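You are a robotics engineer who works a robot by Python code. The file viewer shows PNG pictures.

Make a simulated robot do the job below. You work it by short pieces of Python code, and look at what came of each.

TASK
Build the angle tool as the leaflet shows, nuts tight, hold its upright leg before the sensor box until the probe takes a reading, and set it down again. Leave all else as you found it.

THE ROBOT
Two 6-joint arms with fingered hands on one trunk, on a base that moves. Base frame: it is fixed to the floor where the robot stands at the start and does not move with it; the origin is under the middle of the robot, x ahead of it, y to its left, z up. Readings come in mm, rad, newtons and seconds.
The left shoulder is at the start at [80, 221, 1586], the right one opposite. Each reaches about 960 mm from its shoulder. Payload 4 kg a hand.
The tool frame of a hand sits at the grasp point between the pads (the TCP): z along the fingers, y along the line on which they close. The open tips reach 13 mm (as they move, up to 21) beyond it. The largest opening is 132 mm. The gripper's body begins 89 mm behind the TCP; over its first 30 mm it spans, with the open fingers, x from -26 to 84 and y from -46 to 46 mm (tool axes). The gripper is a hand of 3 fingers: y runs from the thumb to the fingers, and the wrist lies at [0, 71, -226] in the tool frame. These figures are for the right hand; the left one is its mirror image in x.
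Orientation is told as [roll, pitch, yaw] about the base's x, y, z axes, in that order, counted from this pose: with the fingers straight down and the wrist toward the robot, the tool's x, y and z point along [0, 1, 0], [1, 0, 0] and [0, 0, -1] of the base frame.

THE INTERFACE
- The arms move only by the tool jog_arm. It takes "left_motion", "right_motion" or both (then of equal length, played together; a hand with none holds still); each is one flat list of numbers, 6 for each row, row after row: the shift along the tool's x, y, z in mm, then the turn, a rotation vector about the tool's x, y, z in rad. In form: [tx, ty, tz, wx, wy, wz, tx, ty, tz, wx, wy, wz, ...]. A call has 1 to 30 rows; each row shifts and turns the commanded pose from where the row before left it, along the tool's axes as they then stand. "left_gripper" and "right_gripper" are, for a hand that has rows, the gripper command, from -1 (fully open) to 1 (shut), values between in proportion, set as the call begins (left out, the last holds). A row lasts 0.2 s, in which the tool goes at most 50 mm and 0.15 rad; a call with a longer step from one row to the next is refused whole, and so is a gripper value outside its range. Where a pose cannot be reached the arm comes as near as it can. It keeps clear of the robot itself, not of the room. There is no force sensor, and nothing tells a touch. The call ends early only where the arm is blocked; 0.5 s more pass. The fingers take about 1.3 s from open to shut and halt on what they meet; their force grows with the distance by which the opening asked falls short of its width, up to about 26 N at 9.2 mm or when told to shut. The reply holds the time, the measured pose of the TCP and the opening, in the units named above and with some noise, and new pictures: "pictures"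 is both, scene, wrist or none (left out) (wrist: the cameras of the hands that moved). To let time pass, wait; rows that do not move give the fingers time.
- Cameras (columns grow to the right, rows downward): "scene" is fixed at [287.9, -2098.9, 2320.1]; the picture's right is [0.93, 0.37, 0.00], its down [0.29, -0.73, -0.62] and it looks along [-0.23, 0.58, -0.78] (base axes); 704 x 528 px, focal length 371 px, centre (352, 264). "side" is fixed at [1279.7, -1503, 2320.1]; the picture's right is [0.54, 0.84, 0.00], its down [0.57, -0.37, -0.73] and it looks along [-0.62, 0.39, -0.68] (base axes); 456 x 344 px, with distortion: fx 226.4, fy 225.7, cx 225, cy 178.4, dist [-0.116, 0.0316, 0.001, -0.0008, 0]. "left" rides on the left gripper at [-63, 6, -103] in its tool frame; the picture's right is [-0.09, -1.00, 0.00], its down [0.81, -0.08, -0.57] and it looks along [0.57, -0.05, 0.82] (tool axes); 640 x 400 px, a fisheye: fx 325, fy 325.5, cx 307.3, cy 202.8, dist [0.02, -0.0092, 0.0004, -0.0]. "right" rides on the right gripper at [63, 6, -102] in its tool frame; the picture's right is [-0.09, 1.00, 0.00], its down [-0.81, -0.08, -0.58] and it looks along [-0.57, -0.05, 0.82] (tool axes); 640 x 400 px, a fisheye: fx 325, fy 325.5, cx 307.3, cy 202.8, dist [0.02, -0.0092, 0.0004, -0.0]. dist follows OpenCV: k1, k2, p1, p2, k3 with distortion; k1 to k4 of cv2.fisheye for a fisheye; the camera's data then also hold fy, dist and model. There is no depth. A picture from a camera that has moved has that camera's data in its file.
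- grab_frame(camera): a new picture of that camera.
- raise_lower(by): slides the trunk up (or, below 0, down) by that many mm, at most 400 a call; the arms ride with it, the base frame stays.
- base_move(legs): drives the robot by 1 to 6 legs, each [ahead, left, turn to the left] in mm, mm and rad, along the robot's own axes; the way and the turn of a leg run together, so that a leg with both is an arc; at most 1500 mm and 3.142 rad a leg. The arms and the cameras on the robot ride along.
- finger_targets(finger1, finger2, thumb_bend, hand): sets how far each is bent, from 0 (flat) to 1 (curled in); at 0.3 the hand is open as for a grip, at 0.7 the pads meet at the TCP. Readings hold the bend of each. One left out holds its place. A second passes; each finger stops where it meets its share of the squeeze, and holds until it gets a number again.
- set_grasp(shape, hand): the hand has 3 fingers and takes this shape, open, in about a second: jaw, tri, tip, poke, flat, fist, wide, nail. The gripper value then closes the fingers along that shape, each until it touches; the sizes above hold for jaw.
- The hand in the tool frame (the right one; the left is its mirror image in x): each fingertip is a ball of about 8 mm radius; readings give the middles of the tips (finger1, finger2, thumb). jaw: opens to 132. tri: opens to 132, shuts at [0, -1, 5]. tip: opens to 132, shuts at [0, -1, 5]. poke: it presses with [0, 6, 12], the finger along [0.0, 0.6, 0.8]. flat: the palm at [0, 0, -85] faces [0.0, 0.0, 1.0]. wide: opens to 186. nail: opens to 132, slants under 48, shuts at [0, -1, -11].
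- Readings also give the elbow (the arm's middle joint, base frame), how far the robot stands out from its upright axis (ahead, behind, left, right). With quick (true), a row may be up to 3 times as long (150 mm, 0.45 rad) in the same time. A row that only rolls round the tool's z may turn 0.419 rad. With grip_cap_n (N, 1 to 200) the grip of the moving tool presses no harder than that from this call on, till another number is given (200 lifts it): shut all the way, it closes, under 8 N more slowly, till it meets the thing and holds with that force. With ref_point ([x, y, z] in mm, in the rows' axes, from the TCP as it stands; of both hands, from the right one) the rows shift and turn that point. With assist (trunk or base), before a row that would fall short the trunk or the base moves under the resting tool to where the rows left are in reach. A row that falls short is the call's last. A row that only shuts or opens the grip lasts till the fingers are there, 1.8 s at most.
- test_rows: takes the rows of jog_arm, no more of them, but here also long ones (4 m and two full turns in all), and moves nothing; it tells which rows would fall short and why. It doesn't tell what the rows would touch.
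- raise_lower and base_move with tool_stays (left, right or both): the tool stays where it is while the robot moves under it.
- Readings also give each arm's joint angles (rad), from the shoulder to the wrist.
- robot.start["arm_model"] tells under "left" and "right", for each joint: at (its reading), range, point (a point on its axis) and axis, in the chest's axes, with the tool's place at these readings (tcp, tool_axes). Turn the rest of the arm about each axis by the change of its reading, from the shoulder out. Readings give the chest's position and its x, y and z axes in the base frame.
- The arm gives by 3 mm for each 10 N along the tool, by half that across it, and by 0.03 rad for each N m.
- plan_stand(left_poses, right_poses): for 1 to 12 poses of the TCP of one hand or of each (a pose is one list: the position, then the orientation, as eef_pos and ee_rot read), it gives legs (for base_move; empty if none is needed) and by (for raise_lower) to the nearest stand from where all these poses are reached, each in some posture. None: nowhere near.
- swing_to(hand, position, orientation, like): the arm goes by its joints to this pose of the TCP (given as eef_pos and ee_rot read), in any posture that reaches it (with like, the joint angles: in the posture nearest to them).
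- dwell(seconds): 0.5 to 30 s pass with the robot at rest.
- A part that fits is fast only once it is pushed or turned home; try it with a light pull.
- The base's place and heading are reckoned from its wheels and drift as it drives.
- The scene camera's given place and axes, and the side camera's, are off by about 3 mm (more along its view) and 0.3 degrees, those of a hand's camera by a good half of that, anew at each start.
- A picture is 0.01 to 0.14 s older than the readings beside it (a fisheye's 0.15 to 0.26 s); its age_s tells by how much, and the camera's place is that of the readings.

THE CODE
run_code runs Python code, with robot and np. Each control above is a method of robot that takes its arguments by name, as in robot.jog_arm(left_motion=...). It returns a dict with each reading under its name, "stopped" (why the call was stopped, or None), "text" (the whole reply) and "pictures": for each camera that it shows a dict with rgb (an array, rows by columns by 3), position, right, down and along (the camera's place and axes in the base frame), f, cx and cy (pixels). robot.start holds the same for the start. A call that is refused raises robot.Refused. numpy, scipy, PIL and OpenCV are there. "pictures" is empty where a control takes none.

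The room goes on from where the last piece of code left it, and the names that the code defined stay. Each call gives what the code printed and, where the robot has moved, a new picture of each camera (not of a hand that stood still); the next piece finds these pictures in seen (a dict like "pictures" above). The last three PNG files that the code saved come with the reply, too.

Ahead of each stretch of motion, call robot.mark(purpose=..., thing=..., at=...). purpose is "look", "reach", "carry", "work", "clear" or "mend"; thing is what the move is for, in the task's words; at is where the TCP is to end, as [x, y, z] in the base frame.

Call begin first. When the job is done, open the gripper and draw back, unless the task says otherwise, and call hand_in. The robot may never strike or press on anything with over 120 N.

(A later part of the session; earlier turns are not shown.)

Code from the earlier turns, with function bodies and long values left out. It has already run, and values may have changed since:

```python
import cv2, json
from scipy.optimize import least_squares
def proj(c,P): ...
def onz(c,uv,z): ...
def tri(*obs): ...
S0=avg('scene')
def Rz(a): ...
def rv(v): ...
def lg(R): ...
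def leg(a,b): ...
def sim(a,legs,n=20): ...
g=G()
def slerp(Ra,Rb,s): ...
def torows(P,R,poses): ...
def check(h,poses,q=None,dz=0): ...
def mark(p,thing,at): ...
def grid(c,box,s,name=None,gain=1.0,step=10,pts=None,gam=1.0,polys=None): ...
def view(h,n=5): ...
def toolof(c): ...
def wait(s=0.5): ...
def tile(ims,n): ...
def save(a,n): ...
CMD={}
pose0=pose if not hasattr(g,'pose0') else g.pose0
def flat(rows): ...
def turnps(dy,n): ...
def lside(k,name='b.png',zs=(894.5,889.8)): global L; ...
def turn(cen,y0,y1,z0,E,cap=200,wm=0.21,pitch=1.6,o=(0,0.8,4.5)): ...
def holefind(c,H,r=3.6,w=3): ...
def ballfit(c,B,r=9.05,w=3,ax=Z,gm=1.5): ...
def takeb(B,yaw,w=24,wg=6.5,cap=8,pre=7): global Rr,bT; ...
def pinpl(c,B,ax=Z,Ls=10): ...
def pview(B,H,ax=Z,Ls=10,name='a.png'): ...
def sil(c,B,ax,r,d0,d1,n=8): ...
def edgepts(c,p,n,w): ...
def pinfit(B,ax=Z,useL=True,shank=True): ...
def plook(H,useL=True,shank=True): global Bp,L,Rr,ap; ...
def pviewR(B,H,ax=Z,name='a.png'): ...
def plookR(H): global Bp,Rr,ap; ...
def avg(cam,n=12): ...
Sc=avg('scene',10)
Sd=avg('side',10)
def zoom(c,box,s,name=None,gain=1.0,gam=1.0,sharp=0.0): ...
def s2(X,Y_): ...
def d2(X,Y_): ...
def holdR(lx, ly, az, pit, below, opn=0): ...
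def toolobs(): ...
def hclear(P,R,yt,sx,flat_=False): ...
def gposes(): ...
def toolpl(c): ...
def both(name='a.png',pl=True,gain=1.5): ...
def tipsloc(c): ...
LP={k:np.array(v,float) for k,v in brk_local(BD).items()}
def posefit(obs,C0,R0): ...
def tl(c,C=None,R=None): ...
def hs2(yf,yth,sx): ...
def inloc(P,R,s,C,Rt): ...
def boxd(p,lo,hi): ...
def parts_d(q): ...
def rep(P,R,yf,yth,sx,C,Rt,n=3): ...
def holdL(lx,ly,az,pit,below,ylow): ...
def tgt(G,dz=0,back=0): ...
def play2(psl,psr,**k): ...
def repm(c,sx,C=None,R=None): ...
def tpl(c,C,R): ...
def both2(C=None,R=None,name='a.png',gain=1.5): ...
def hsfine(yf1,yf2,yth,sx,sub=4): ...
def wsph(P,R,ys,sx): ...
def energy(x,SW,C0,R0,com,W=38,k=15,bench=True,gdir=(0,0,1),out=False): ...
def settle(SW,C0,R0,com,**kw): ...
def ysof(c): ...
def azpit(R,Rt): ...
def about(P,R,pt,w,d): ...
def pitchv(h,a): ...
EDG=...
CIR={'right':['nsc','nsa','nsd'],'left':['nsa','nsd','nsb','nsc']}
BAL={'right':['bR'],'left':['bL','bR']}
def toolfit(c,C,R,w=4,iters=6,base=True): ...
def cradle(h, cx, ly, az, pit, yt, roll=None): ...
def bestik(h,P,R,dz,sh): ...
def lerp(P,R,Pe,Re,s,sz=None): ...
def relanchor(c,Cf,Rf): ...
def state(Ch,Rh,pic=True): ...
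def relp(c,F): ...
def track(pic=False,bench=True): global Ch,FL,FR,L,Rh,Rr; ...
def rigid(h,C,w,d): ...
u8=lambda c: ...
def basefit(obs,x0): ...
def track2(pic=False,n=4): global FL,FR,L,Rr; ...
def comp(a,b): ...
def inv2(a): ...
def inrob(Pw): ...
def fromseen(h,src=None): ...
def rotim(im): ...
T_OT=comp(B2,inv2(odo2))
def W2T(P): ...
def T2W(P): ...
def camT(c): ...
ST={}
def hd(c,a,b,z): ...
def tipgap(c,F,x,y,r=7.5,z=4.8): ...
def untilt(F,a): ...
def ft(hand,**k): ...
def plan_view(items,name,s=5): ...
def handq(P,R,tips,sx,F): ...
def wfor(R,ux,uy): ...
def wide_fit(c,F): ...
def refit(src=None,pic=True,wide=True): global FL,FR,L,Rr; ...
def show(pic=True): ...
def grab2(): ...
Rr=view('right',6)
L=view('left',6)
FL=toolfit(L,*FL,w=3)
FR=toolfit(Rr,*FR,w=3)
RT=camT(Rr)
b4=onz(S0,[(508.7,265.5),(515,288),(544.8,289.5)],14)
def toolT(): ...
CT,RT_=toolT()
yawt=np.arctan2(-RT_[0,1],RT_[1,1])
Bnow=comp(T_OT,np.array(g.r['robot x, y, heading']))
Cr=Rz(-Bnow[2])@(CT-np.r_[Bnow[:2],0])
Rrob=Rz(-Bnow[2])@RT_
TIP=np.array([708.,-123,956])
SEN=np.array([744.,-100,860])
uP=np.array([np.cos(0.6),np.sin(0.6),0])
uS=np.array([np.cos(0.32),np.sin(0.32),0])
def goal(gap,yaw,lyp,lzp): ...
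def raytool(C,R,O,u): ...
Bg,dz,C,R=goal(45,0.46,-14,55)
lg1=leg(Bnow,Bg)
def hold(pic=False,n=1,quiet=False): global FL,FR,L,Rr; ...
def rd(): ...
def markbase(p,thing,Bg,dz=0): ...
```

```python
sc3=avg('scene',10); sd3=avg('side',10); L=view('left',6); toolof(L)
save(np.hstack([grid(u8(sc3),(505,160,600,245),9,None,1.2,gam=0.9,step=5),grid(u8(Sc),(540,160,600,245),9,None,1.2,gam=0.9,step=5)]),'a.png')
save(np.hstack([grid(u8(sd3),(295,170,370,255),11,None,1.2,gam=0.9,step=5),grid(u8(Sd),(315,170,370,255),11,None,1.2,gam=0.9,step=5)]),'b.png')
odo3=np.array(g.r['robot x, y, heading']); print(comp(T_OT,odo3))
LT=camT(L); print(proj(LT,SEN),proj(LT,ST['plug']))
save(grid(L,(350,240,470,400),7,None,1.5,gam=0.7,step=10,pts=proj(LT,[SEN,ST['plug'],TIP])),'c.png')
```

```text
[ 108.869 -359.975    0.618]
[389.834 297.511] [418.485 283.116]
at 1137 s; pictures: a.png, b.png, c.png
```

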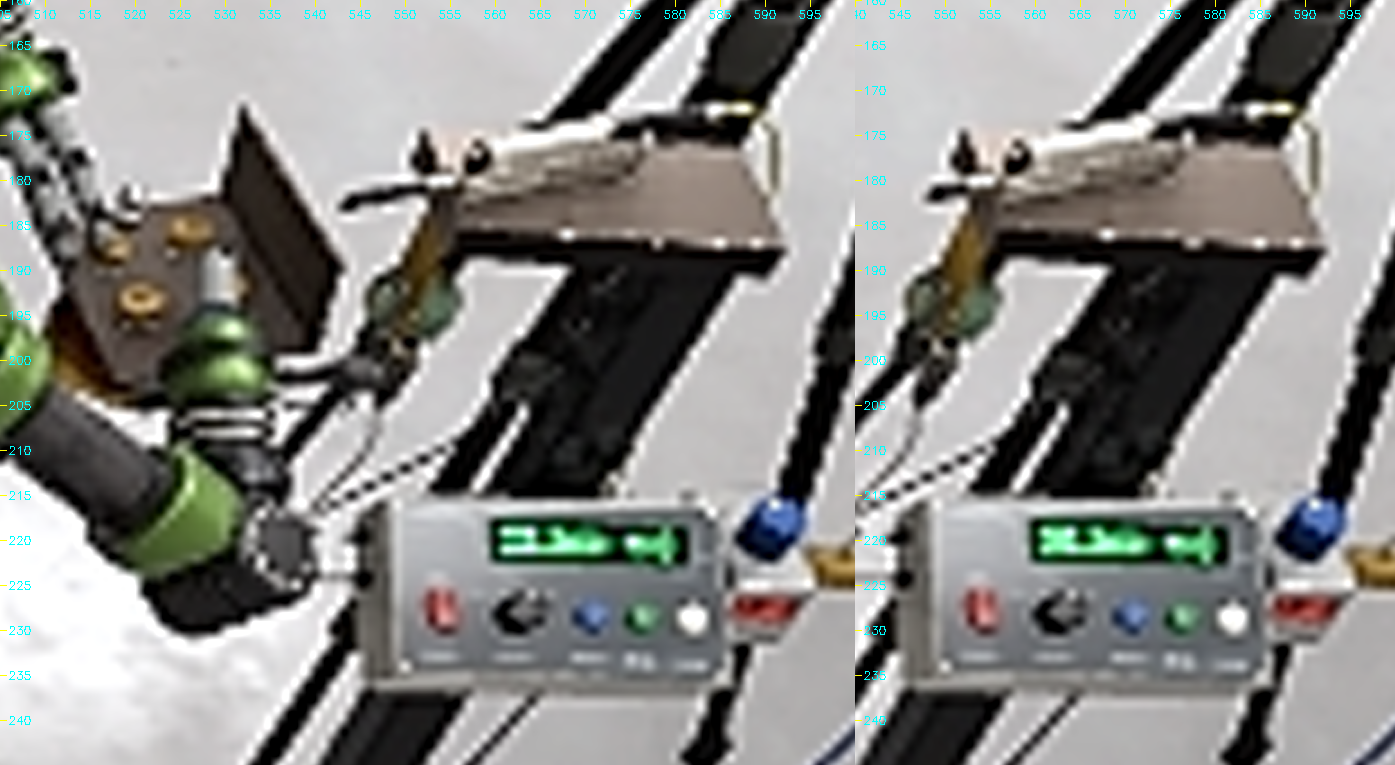

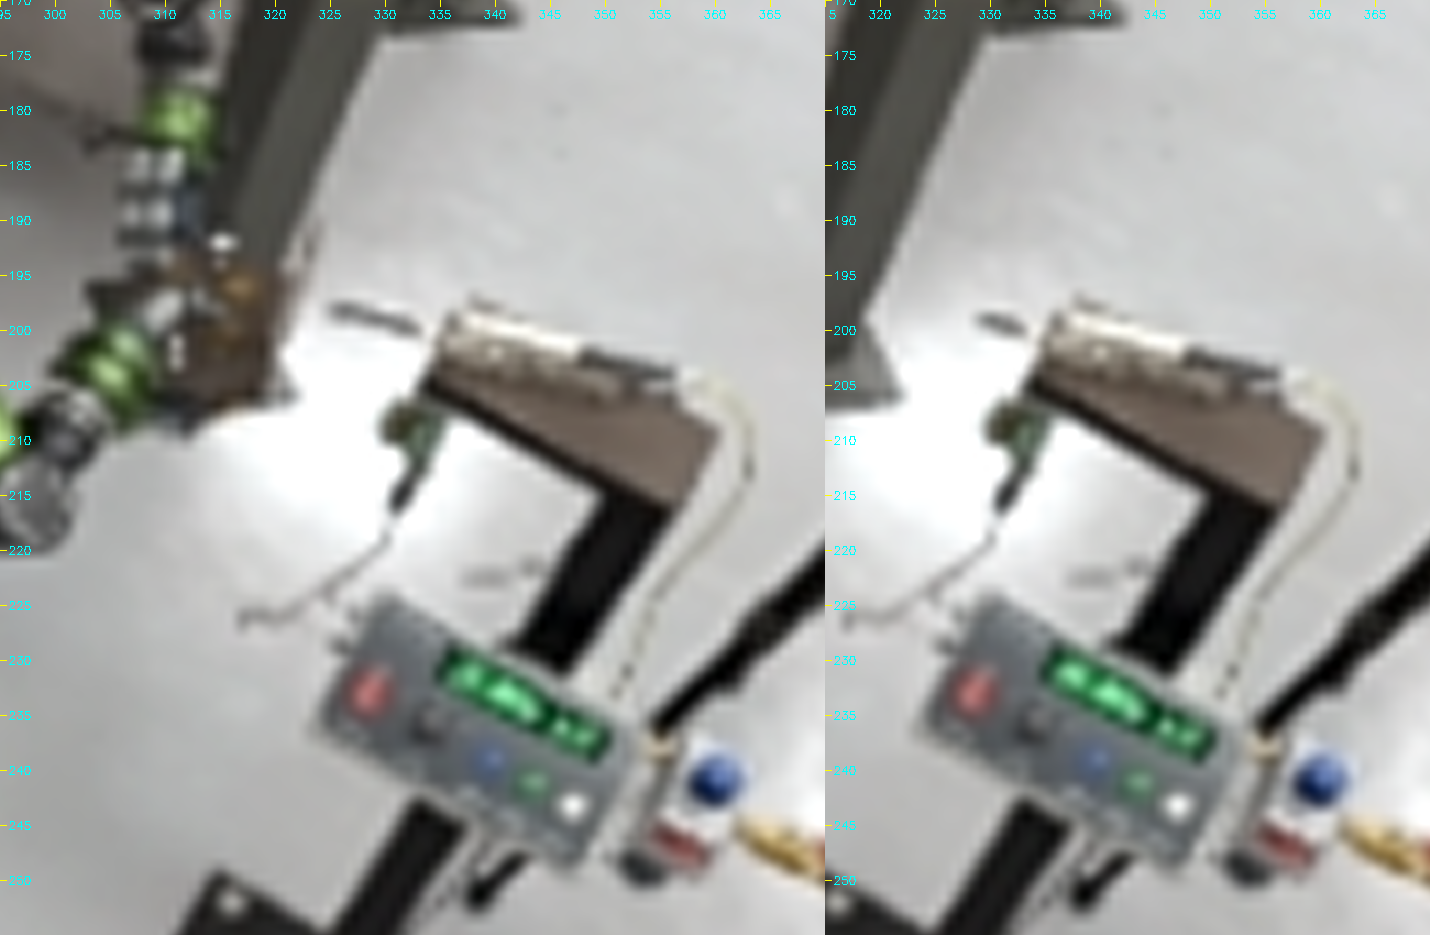

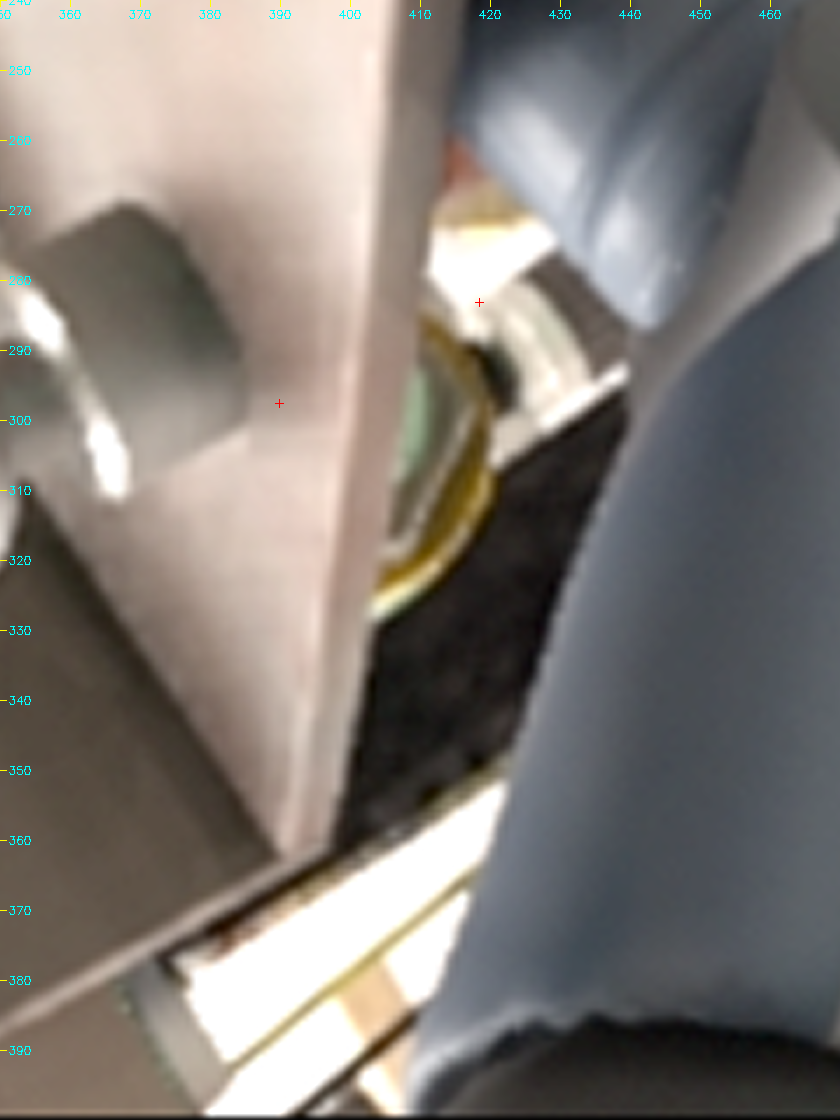

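```python
CT,RT_=toolT()
for k in ('to_far','to_near','nsa','nsb','nsd','bL'): print(k,proj(sc3,CT+RT_@LP[k]).round(1),proj(sd3,CT+RT_@LP[k]).round(1))
print('probe ray',raytool(CT,RT_,TIP,uP),'sensor',raytool(CT,RT_,SEN,uS))
for e in (0,20,28,36,44): print(e,proj(sc3,TIP-e*uP).round(1),proj(sd3,TIP-e*uP).round(1))
FRM=[(g.r['time'],sc3,sd3)]
def snap(n=6):
    a=avg('scene',n); b=avg('side',n); FRM.append((g.r['time'],a,b)); return a,b
def strip(fr,name):
    ims=[]
    for t,a,b in fr:
        im=np.vstack([zoom(a,(528,168,590,192),11,gain=1.15,gam=0.9),zoom(a,(545,212,607,240),11,gain=1.0,gam=1.0),zoom(b,(312,190,343,206),22,gain=1.1,gam=1.0)]); cv2.putText(im,str(t),(5,20),0,0.7,(255,0,0),2); ims.append(im)
    save(tile(ims,min(len(ims),3)),name)
wait(0.7); rd(); snap()
wait(0.7); rd(); snap()
strip([(0,Sc,Sd)]+FRM,'a.png')
```

```text
to_far [533.8 172.7] [325.  190.2]
to_near [545.1 190.1] [320.6 201.9]
nsa [518.8 188.3] [311.7 195.6]
nsb [527.9 186.6] [317.7 197.1]
nsd [522.4 194.4] [310.  199.6]
bL [521.2 183.1] [315.8 193.5]
probe ray ('leg', np.float64(48.5), array([69.7, -5.4, 59.5])) sensor ('disc', np.float64(87.5), array([ 56.4,  21. , -35. ]))
0 [547.  181.8] [328.4 198.8]
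20 [543.8 182.3] [326.  198.1]
28 [542.6 182.5] [325.  197.8]
36 [541.3 182.7] [324.1 197.5]
44 [540.  182.9] [323.1 197.3]
1137.6 None [157.1, -380.1, 0.564] R [32.1, 24.2, -22.9] L [12.4, 13.9, -29.6]
1138.3 None [157.2, -380.0, 0.564] R [32.1, 24.2, -22.9] L [12.4, 13.9, -29.6]
at 1138 s; pictures: scene, side
```

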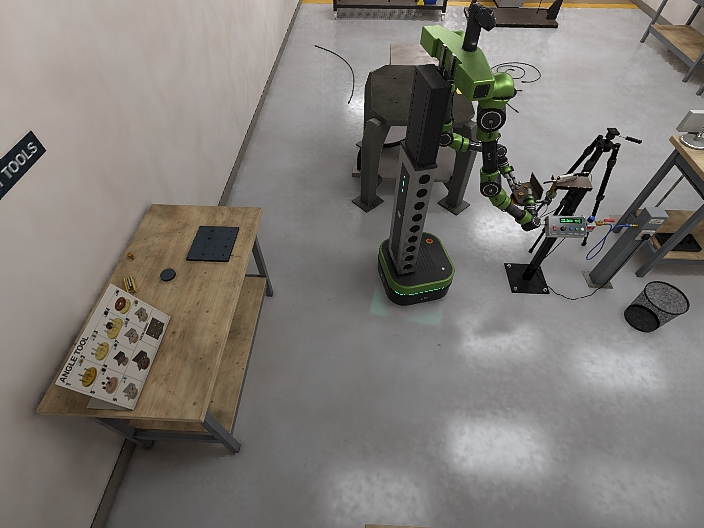

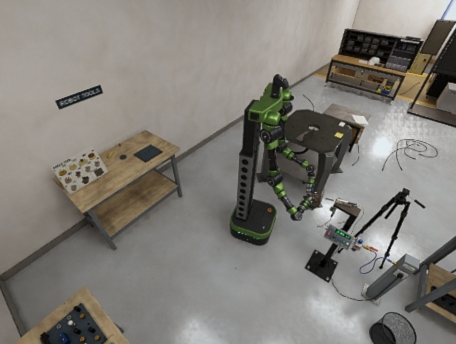

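```python
def strip(fr,name='a.png'):
    ims=[]
    for t,a,b in fr:
        im=np.vstack([zoom(a,(528,168,590,192),8,gain=1.15,gam=0.9),zoom(a,(552,214,583,228),16,gain=0.9,gam=1.3),zoom(b,(312,190,343,206),16,gain=1.1,gam=1.0)]); cv2.putText(im,str(t),(5,20),0,0.7,(255,0,0),2); ims.append(np.pad(im,((0,6),(0,6),(0,0))))
    save(tile(ims,min(len(ims),3) if len(ims)!=4 else 2),name)
strip([(0,Sc,Sd)]+FRM,'b.png')
```

```text
at 1138 s; pictures: b.png
```

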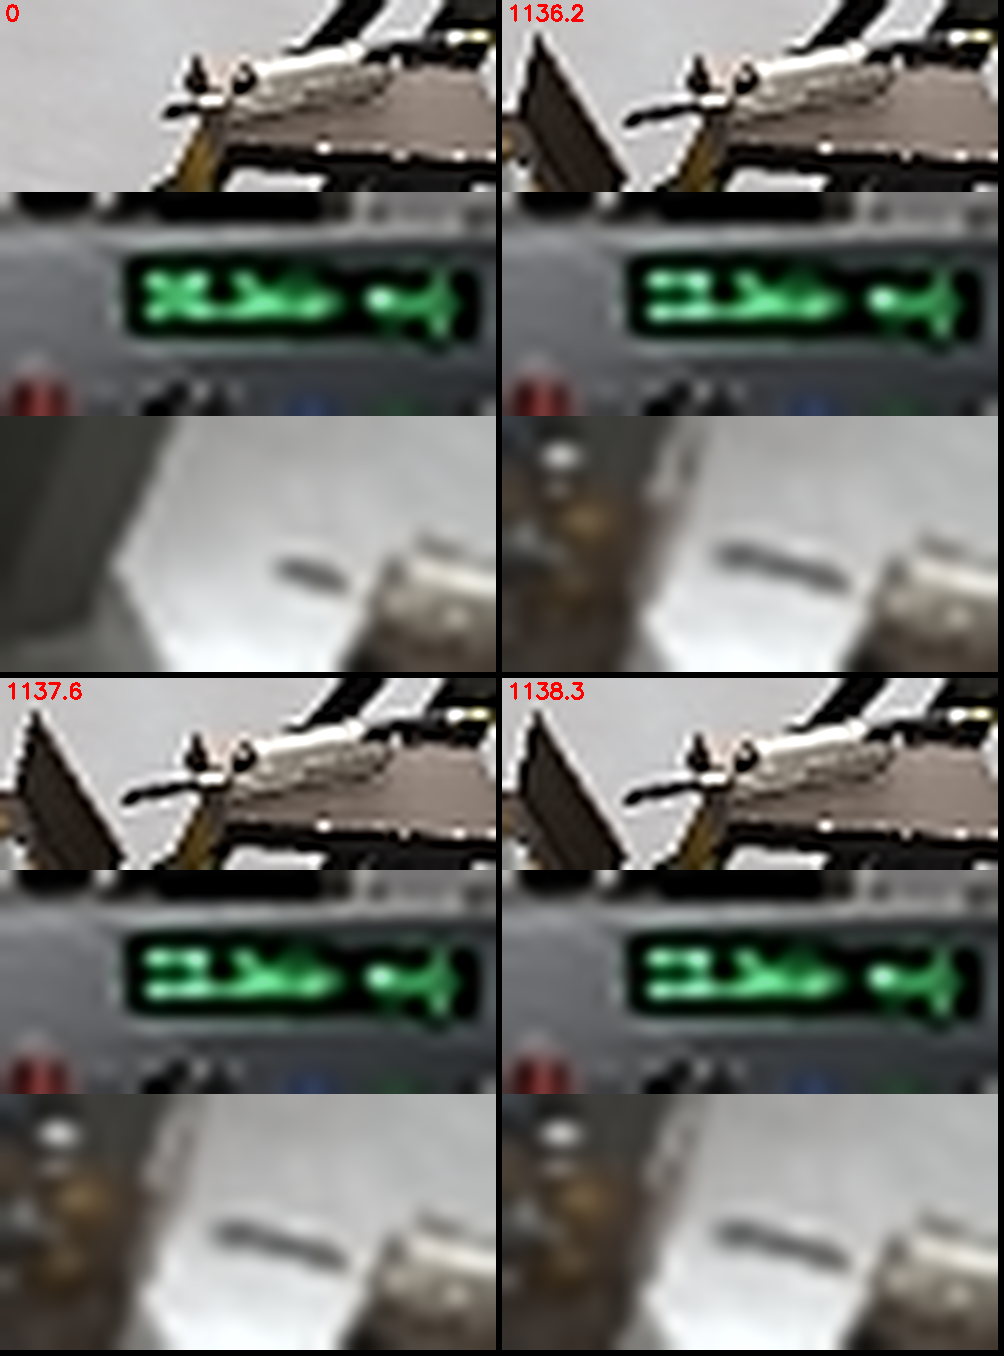

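```python
ob=[(sc3,'to_far',(532.1,171.9)),(sc3,'to_near',(543.1,189.8)),(sc3,'nsb',(525.9,185.4)),(sc3,'nsd',(520.9,193.2)),(sc3,'nsa',(517.9,187.4)),(sc3,'bL',(519.6,181.9)),(sd3,'bL',(315.3,192.1)),(sd3,'nsb',(316.6,196))]
s=least_squares(lambda x:np.concatenate([proj(c,CT+np.r_[x,0]+RT_@LP[k])-uv for c,k,uv in ob]),np.zeros(2)); print(s.x.round(1),s.fun.round(1)); dT=np.r_[s.x,0]
save(np.hstack([grid(u8(sc3),(370,225,470,315),8,None,1.4,gam=0.8,step=10),np.pad(grid(u8(sd3),(220,190,290,255),8,None,1.4,gam=0.8,step=10),((0,200),(0,0),(0,0)))]),'a.png')
T_OT=T_OT+np.r_[s.x,0]; CT,RT_=toolT(); print('probe ray',raytool(CT,RT_,TIP,uP),'sensor',raytool(CT,RT_,SEN,uS))
LT=camT(L); print(proj(LT,SEN),proj(LT,ST['plug']))
yaw_now=np.arctan2(-RT_[0,1],RT_[1,1]); print(yaw_now)
Rg=Rz(0.55)@rv(np.array([0,-0.11,0])); Cg=TIP-16*uP-Rg@[70.1,-14,55]; print(Cg-CT,lg(Rg@RT_.T),raytool(Cg,Rg,TIP,uP),raytool(Cg,Rg,SEN,uS))
QW=(Rz(T_OT[2])@g.R).T
Cm=(FR[0]+FL[0])/2; wW=QW@lg(Rg@RT_.T); dW=QW@(Cg-CT)
CMD['right']=(Rr['Pt']+[0,0,4.5],Rr['Rt'].copy(),0.); CMD['left']=(L['Pt']+[0,0,2.5],L['Rt'].copy(),0.)
ss=np.linspace(0.1,1,10); print(check('right',[rigid('right',Cm,wW*s,dW*s) for s in ss]),check('left',[rigid('left',Cm,wW*s,dW*s) for s in ss]))
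print(g.r['right_joint angles'],g.r['left_joint angles'])
```

```text
[-9.9  4.9] [-0.1 -0.   0.2 -0.7  0.3  0.3 -0.2  0.3 -0.7 -0.  -0.1  0.3 -0.   0.5  0.6  0.1]
probe ray ('leg', np.float64(55.0), array([ 70. , -15.1,  59.1])) sensor ('disc', np.float64(92.0), array([ 58.6,  12.8, -35.6]))
[385.678 293.481] [413.977 279.995]
0.4554160559134319
[28.739 14.614  8.731] [-0.009  0.075  0.094] ('leg', np.float64(16.0), array([ 70.1, -14. ,  55. ])) ('plate', np.float64(55.0), array([ 64.7,   0.1, -41. ]))
{'margin': np.float64(0.08), 'err': np.float64(0.0), 'dq': np.float64(0.05), 'q': array([ 0.44,  0.41,  0.  ,  0.51,  1.79, -1.93,  0.6 ])} {'margin': np.float64(0.98), 'err': np.float64(0.0), 'dq': np.float64(0.02), 'q': array([-0.37,  0.08,  0.  ,  1.44,  0.35, -1.02, -1.45])}
[0.471, 0.176, 0.0, 0.836, 1.82, -1.873, 0.602] [-0.349, 0.009, 0.0, 1.445, 0.457, -0.941, -1.642]
at 1138 s; pictures: a.png
```

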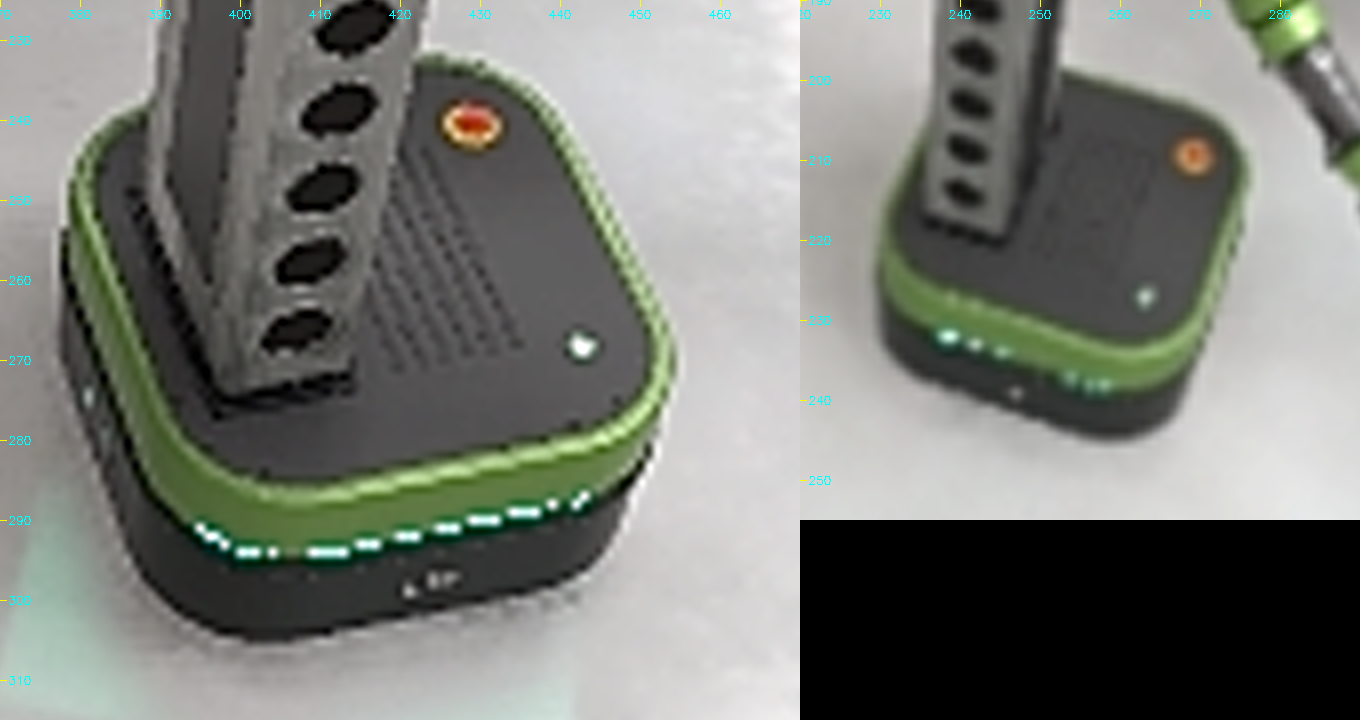

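```python
Rg=Rz(0.52)@rv(np.array([0,-0.115,0])); Cg=TIP-17*uP-Rg@[70.1,-14,55]; wW=QW@lg(Rg@RT_.T); dW=QW@(Cg-CT)
ss=[0.04,0.13,0.26,0.4,0.52,0.62,0.71,0.79,0.86,0.92,0.97,1.0]
psr=[rigid('right',Cm,wW*s,dW*s) for s in ss]; psl=[rigid('left',Cm,wW*s,dW*s) for s in ss]
print(check('right',psr),check('left',psl))
t=robot.test_rows(left_motion=flat(torows(*CMD['left'][:2],psl)),right_motion=flat(torows(*CMD['right'][:2],psr))); print(t['text'][:400])
if 'short' not in t['text'] or 'no row' in t['text'].lower() or 'none' in t['text'].lower():
    mark('work','angle tool (upright leg against the probe)',psr[-1][0]); play2(psl,psr); rd(); FRM=[FRM[-1]]; snap(); hold(False); strip([(0,Sc,Sd)]+FRM,'b.png')
```

```text
{'margin': np.float64(0.11), 'err': np.float64(0.0), 'dq': np.float64(0.03), 'q': array([ 0.44,  0.36,  0.  ,  0.59,  1.81, -1.9 ,  0.63])} {'margin': np.float64(0.98), 'err': np.float64(0.0), 'dq': np.float64(0.02), 'q': array([-0.36,  0.09,  0.  ,  1.42,  0.37, -1.03, -1.5 ])}
every row is in reach
left fingertips at the last pose, as now bent (base frame): [[635.0, -209.0, 907.0], [655.0, -201.0, 917.0], [650.0, -179.0, 877.0]]
right fingertips at the last pose, as now bent (base frame): [[758.0, -236.0, 888.0], [732.0, -236.0, 886.0], [726.0, -227.0, 933.0]]
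left 1141.0 e [ 0.4 -0.4 -3.9] [-0.001  0.008  0.001] [[-11.6, 12.4, 4.9], [11.9, 13.9, 7.1], [0.4, -29.6, 4.1]] None
right 1141.0 e [ 1.5 -0.2 -7.7] [ 0.005  0.013 -0.001] [[12.8, 30.8, 7.0], [-11.8, 24.2, 7.1], [0.3, -22.9, 4.4]] None
1141.0 None [157.1, -380.1, 0.564] R [30.8, 24.2, -22.9] L [12.4, 13.9, -29.6]
shift [1.3 0.7]
z 890.6 world up in tool [0.124 0.005 0.992] [[37.6, -53.7, -12.8], [14.5, -43.0, -13.2], [18.9, -30.5, 33.6]] (1.135, 0.329)
    [('f1', [(0.2, 'flat'), (6.4, 'disc'), (11.0, 'slsc')]), ('f2', [(-1.1, 'disc'), (0.4, 'flat'), (1.1, 'shR')]), ('th', [(7.1, 'sc'), (20.3, 'ballR'), (21.9, 'wsc')])]
z 891.3 world up in tool [0.133 0.008 0.991] [[-53.7, 25.5, 19.4], [-31.2, 23.3, 26.4], [-31.9, 43.9, -13.7]] (-1.43, 0.405)
    [('f1', [(8.0, 'sa'), (11.9, 'flat'), (15.6, 'wsa')]), ('f2', [(1.7, 'sa'), (16.5, 'wsa'), (19.9, 'flat')]), ('th', [(-1.8, 'slsa'), (0.6, 'flat'), (1.5, 'disc')])]
R-L [ 1.8 -3.3 -0.9] [-0.003  0.008 -0.005]
at 1141 s; pictures: scene, right, left, side, b.png
```

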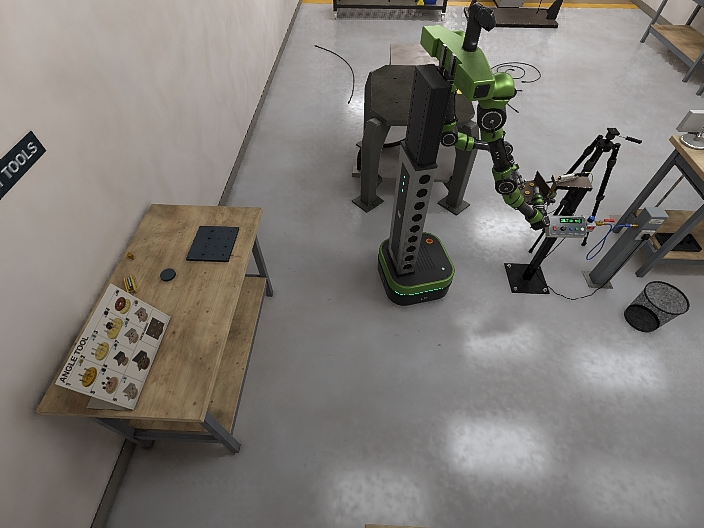

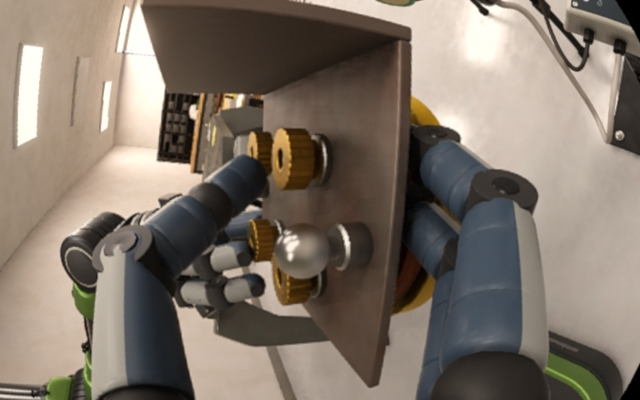

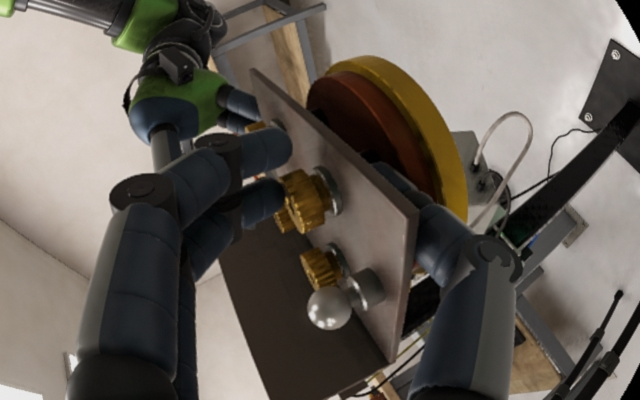

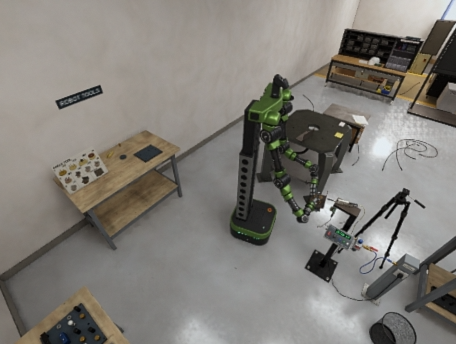

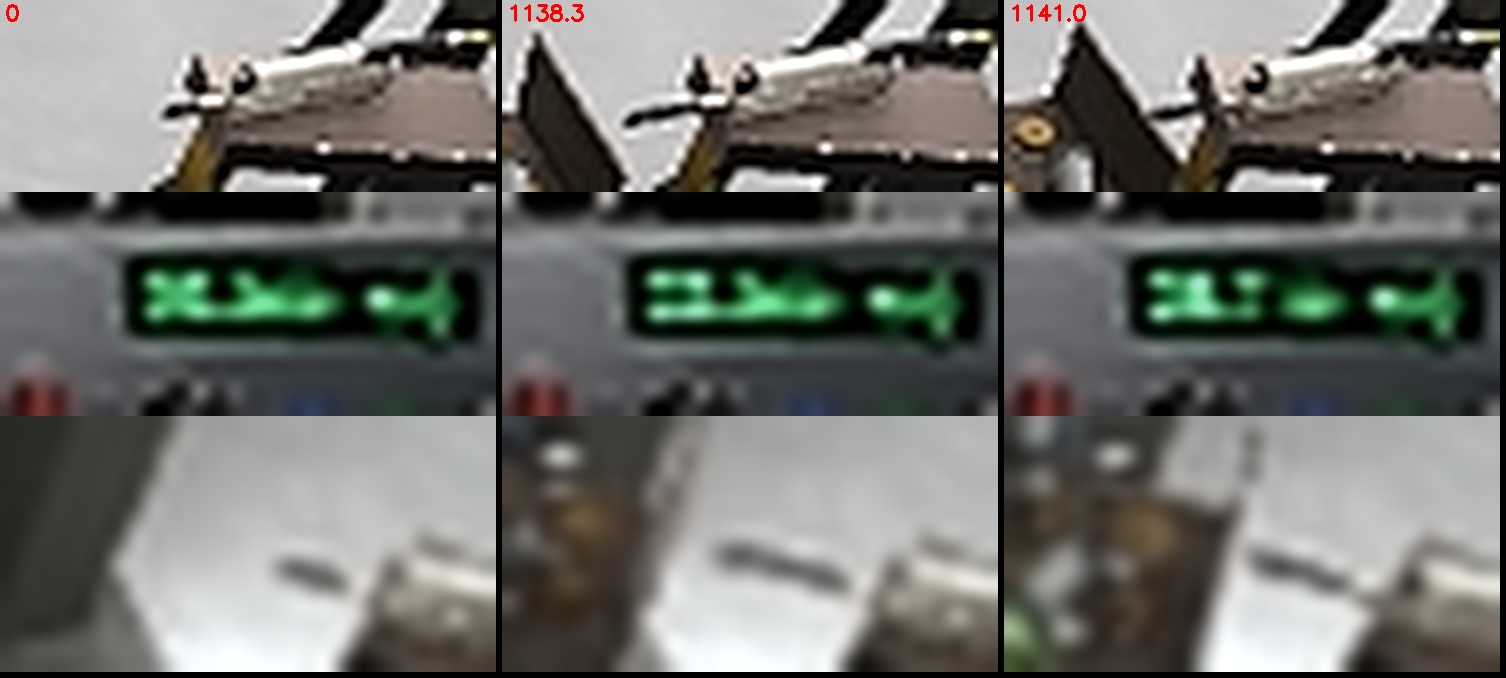

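```python
for dt in (0.7,1.0,1.5):
    wait(dt); rd(); snap()
strip(FRM,'a.png')
ims=[zoom(a,(545,212,592,240),12,gain=1.0,gam=1.1) for t,a,b in [(0,Sc,Sd)]+FRM]; save(tile(ims,3),'b.png')
```

```text
1141.7 None [157.2, -380.0, 0.564] R [30.8, 24.2, -22.9] L [12.4, 13.9, -29.6]
1142.7 None [157.2, -380.1, 0.564] R [30.8, 24.2, -22.9] L [12.4, 13.9, -29.6]
1144.2 None [157.1, -380.1, 0.564] R [30.8, 24.5, -22.9] L [12.4, 13.9, -29.6]
at 1144 s; pictures: scene, side, a.png, b.png
```

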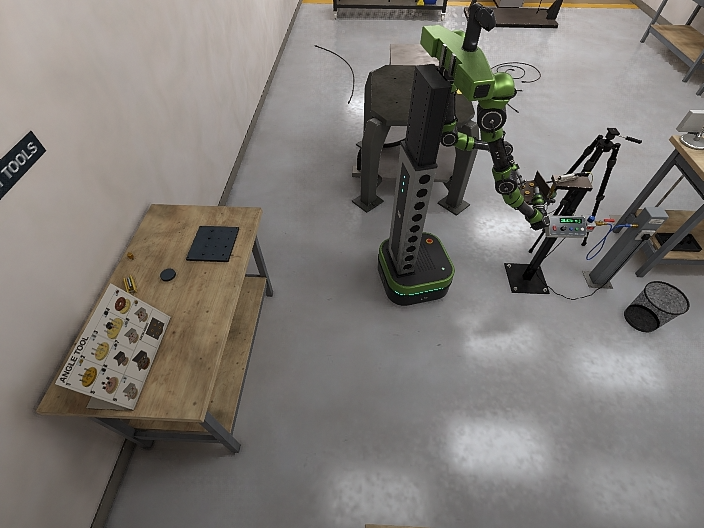

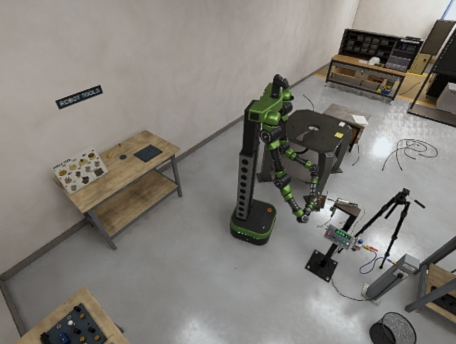

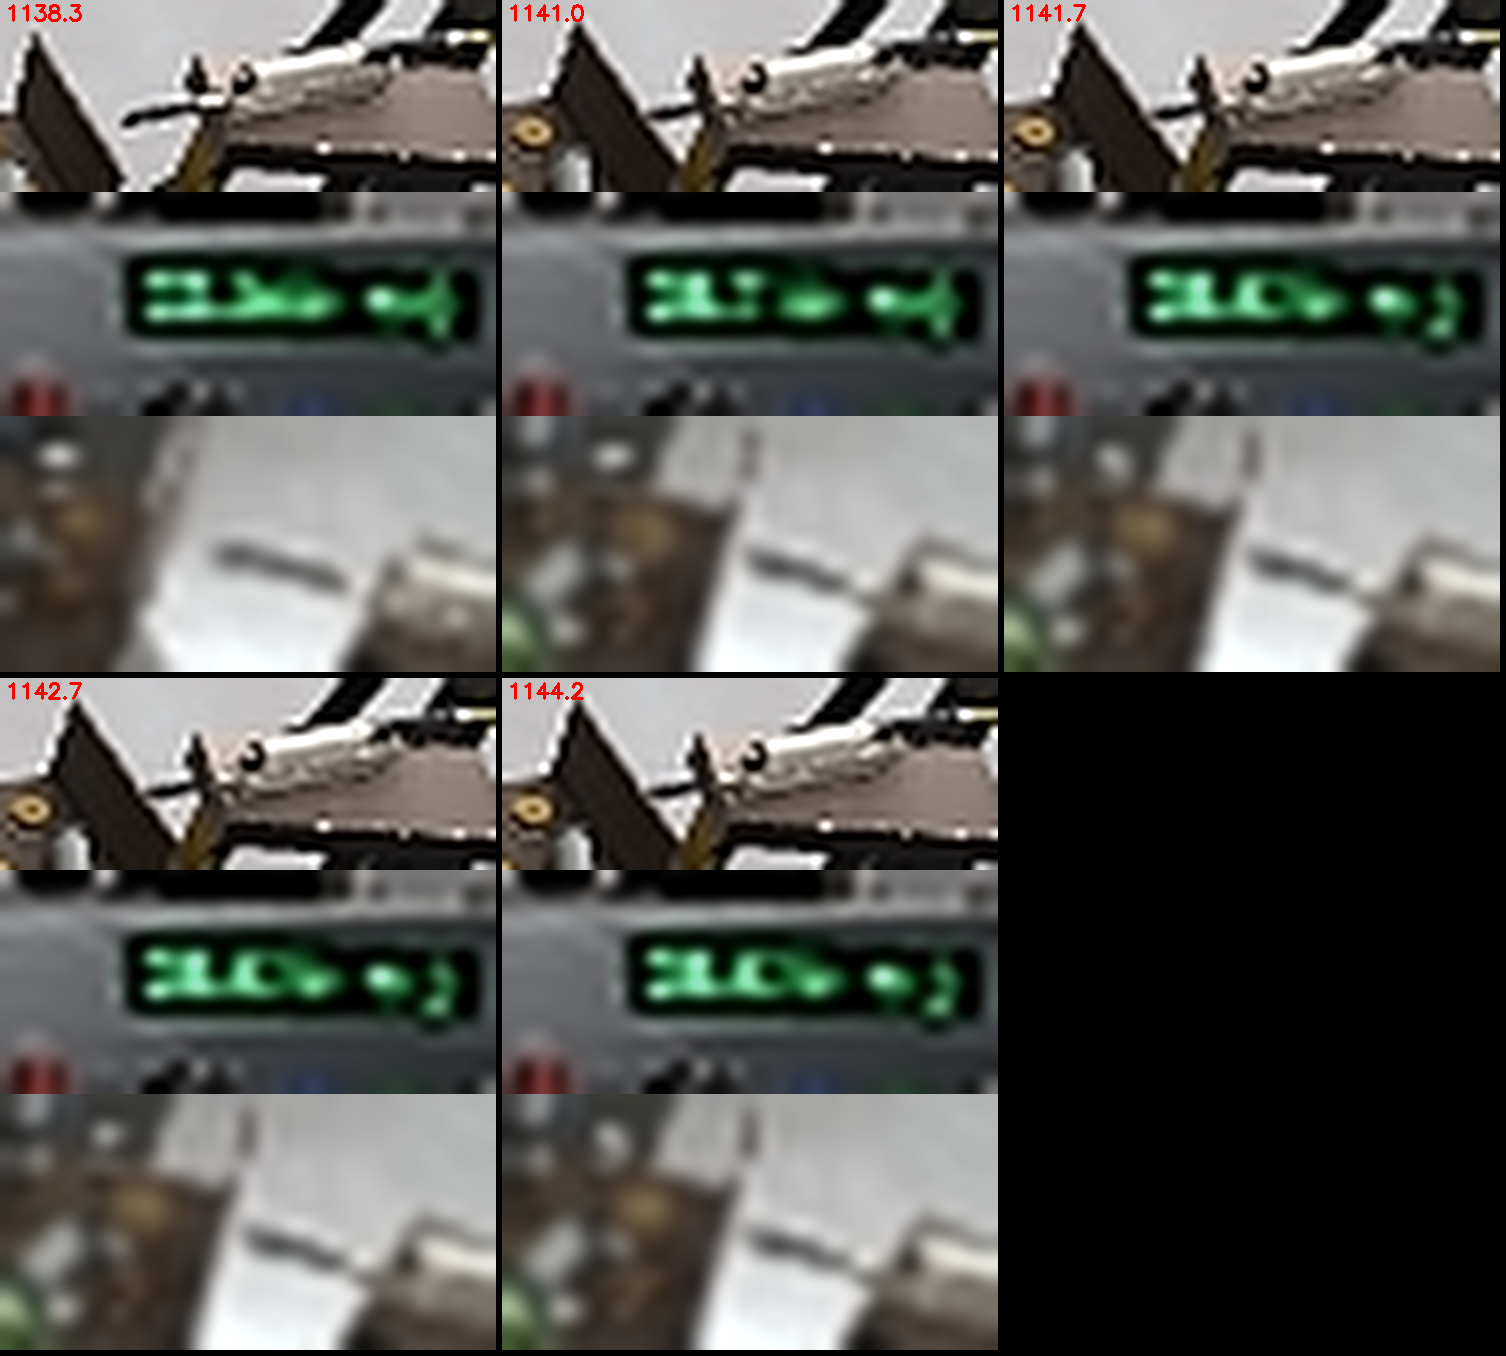

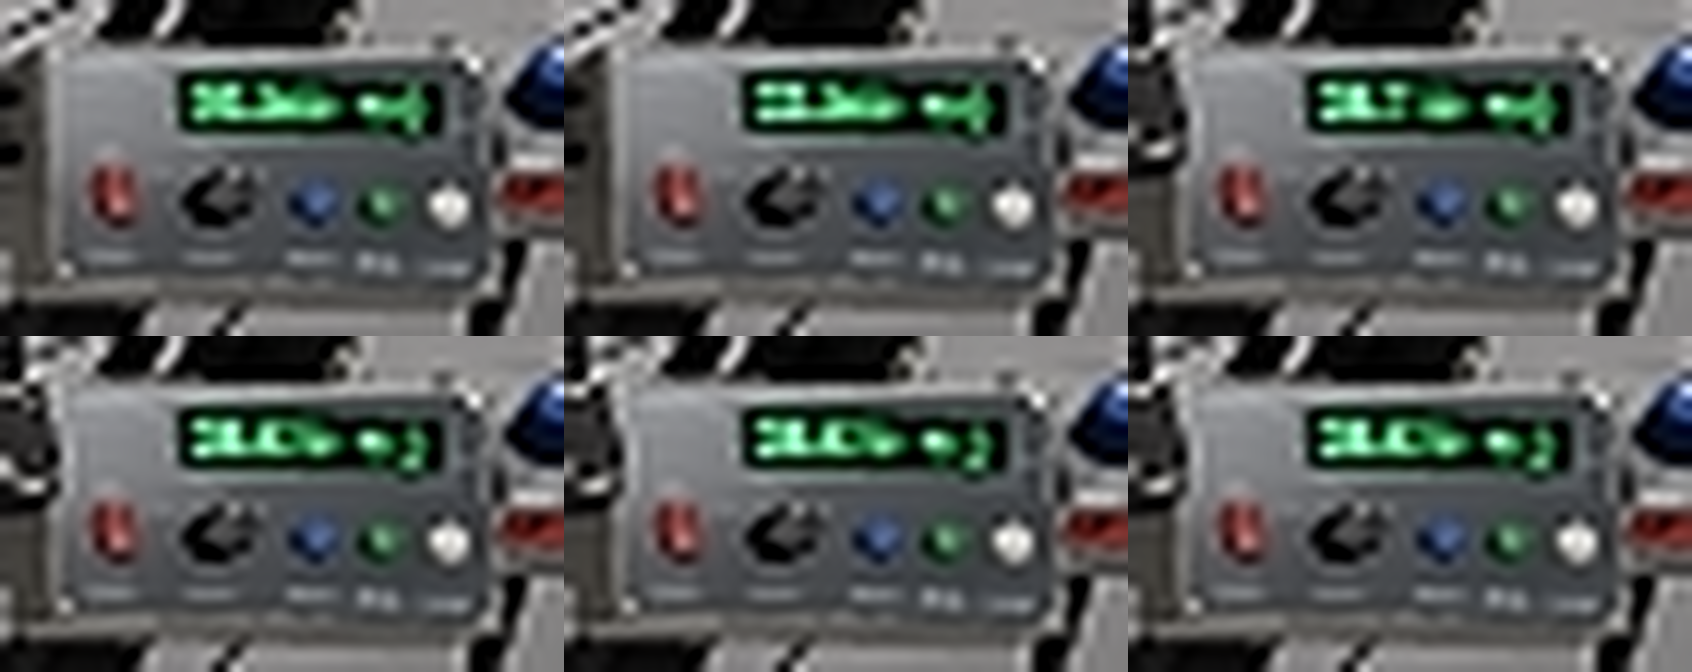

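```python
save(tile([zoom(b,(330,224,356,244),22,gain=1.0,gam=1.3,sharp=1.0) for t,a,b in [(0,Sc,Sd),FRM[1],FRM[-1]]],3),'a.png')
DL,_=tri((Sc,(560.3,220)),(Sd,(335.6,230.3))); DR,_=tri((Sc,(581,220.7)),(Sd,(349.7,237.8))); print(DL.round(),DR.round())
hold(False,4,True)
Bnow=comp(T_OT,np.array(g.r['robot x, y, heading'])); print(Bnow)
RT=camT(Rr); DS=np.linspace(DL,DR,3)
print('now',proj(RT,DS).round(),proj(RT,[tri((Sc,(554,228)),(Sd,(328.4,233)))[0]]).round())
def movedcam(c,B):
    D=comp(B,inv2(Bnow)); Q=Rz(D[2]); c=dict(c); c['position']=Q@c['position']+np.r_[D[:2],0]
    for k in ('right','down','along'): c[k]=Q@c[k]
    return c
for dh in (-0.2,-0.4,-0.6,-0.8,-1.0):
    for d in ((-50,-30),(0,-60),(60,-100),(-30,-150),(100,-200)):
        c=movedcam(RT,Bnow+np.r_[d,dh]); print(dh,d,proj(c,DS).round().tolist(),round(np.linalg.norm(c['position']-DS[1])))
```

```text
[ 883. -117.  708.] [1002.  -74.  706.]
shift [0.7 0.7]
[  98.825 -355.204    0.618]
now [[ 608.  -53.]
 [ 603. -105.]
 [ 595. -146.]] [[666.  10.]]
-0.2 (-50, -30) [[461.0, -61.0], [459.0, -95.0], [456.0, -123.0]] 486
-0.2 (0, -60) [[436.0, -26.0], [436.0, -62.0], [436.0, -93.0]] 484
-0.2 (60, -100) [[406.0, 16.0], [409.0, -22.0], [411.0, -55.0]] 495
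-0.2 (-30, -150) [[402.0, -39.0], [404.0, -68.0], [405.0, -94.0]] 567
-0.2 (100, -200) [[364.0, 38.0], [368.0, 5.0], [372.0, -26.0]] 571
-0.4 (-50, -30) [[380.0, -8.0], [379.0, -35.0], [378.0, -59.0]] 591
-0.4 (0, -60) [[365.0, 24.0], [365.0, -5.0], [365.0, -31.0]] 594
-0.4 (60, -100) [[347.0, 60.0], [348.0, 30.0], [349.0, 3.0]] 608
-0.4 (-30, -150) [[344.0, 17.0], [345.0, -8.0], [346.0, -30.0]] 681
-0.4 (100, -200) [[321.0, 83.0], [323.0, 56.0], [324.0, 30.0]] 689
-0.6 (-50, -30) [[330.0, 44.0], [329.0, 22.0], [328.0, 3.0]] 708
-0.6 (0, -60) [[321.0, 71.0], [320.0, 48.0], [320.0, 27.0]] 712
-0.6 (60, -100) [[310.0, 103.0], [310.0, 78.0], [310.0, 56.0]] 727
-0.6 (-30, -150) [[306.0, 69.0], [306.0, 48.0], [306.0, 29.0]] 802
-0.6 (100, -200) [[292.0, 126.0], [293.0, 103.0], [293.0, 82.0]] 808
-0.8 (-50, -30) [[298.0, 93.0], [296.0, 75.0], [295.0, 59.0]] 829
-0.8 (0, -60) [[292.0, 116.0], [291.0, 97.0], [290.0, 80.0]] 832
-0.8 (60, -100) [[285.0, 144.0], [284.0, 124.0], [283.0, 106.0]] 845
-0.8 (-30, -150) [[281.0, 117.0], [280.0, 99.0], [280.0, 84.0]] 923
-0.8 (100, -200) [[273.0, 167.0], [272.0, 148.0], [272.0, 130.0]] 925
-1.0 (-50, -30) [[275.0, 138.0], [273.0, 123.0], [272.0, 110.0]] 949
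-1.0 (0, -60) [[272.0, 159.0], [270.0, 143.0], [269.0, 129.0]] 950
-1.0 (60, -100) [[268.0, 184.0], [266.0, 167.0], [265.0, 152.0]] 959
-1.0 (-30, -150) [[264.0, 162.0], [262.0, 147.0], [261.0, 134.0]] 1041
-1.0 (100, -200) [[259.0, 207.0], [258.0, 191.0], [257.0, 176.0]] 1036
at 1144 s; pictures: a.png
```

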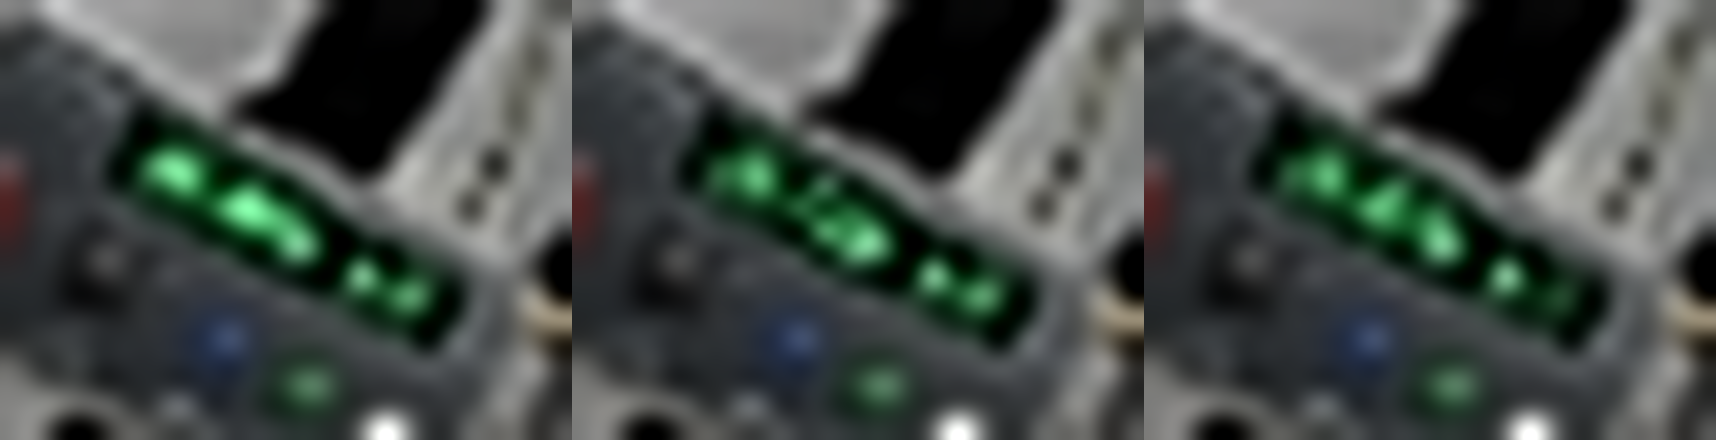

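```python
Cm=(FR[0]+FL[0])/2; back=-dW*[1,1,0]-6*(QW@uP)
n=11; ps=[]
for i in range(n):
    t=(i+1)/n; s=0.5-0.5*np.cos(np.pi*min(1,t*1.25)); sz=0.5-0.5*np.cos(np.pi*np.clip((t-0.25)/0.75,0,1)); ps.append((s,sz))
psr=[rigid('right',Cm,-wW*s,back*s+[0,0,42*sz]) for s,sz in ps]; psl=[rigid('left',Cm,-wW*s,back*s+[0,0,42*sz]) for s,sz in ps]
print(check('right',psr),check('left',psl))
mark('carry','angle tool (back from the probe)',psr[-1][0]); play2(psl,psr); rd(); FRM=[FRM[0],FRM[-1]]; snap(); hold(True); strip([(0,Sc,Sd)]+FRM,'b.png')
```

```text
{'margin': np.float64(0.11), 'err': np.float64(0.0), 'dq': np.float64(0.09), 'q': array([ 0.48,  0.06,  0.  ,  1.18,  1.88, -1.81,  0.83])} {'margin': np.float64(0.92), 'err': np.float64(0.0), 'dq': np.float64(0.03), 'q': array([-0.35, -0.02,  0.  ,  1.63,  0.42, -1.09, -1.56])}
left 1147.0 e [ 2.1 -0.1 -3.3] [0.002 0.008 0.001] [[-11.6, 12.4, 4.9], [11.9, 13.9, 7.1], [0.4, -29.6, 4.1]] None
right 1147.0 e [ 3.  -0.  -5.9] [0.001 0.003 0.003] [[12.8, 30.8, 7.0], [-11.9, 23.9, 7.0], [0.3, -22.9, 4.4]] None
1147.0 None [157.1, -380.1, 0.564] R [30.8, 23.9, -22.9] L [12.4, 13.9, -29.6]
shift [0.7 1. ]
z 935.3 world up in tool [ 0.182 -0.03   0.983] [[37.8, -54.2, -13.1], [14.7, -43.3, -13.1], [19.4, -31.4, 33.6]] (1.13, 0.32)
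    [('f1', [(0.5, 'flat'), (6.4, 'disc'), (11.5, 'slsc')]), ('f2', [(-1.2, 'disc'), (0.3, 'flat'), (1.3, 'shR')]), ('th', [(7.0, 'sc'), (19.7, 'ballR'), (21.8, 'wsc')])]
z 934.4 world up in tool [ 0.192 -0.033  0.981] [[-52.2, 25.6, 19.0], [-29.7, 23.0, 26.1], [-30.0, 43.9, -13.9]] (-1.44, 0.412)
    [('f1', [(6.5, 'sa'), (11.4, 'flat'), (14.3, 'wsa')]), ('f2', [(1.3, 'sa'), (16.1, 'wsa'), (19.5, 'flat')]), ('th', [(-1.9, 'slsa'), (0.8, 'flat'), (1.0, 'disc')])]
R-L [ 2.2 -3.3  0.4] [ 0.002  0.011 -0.006]
at 1147 s; pictures: scene, right, left, side, a.png, b.png
```

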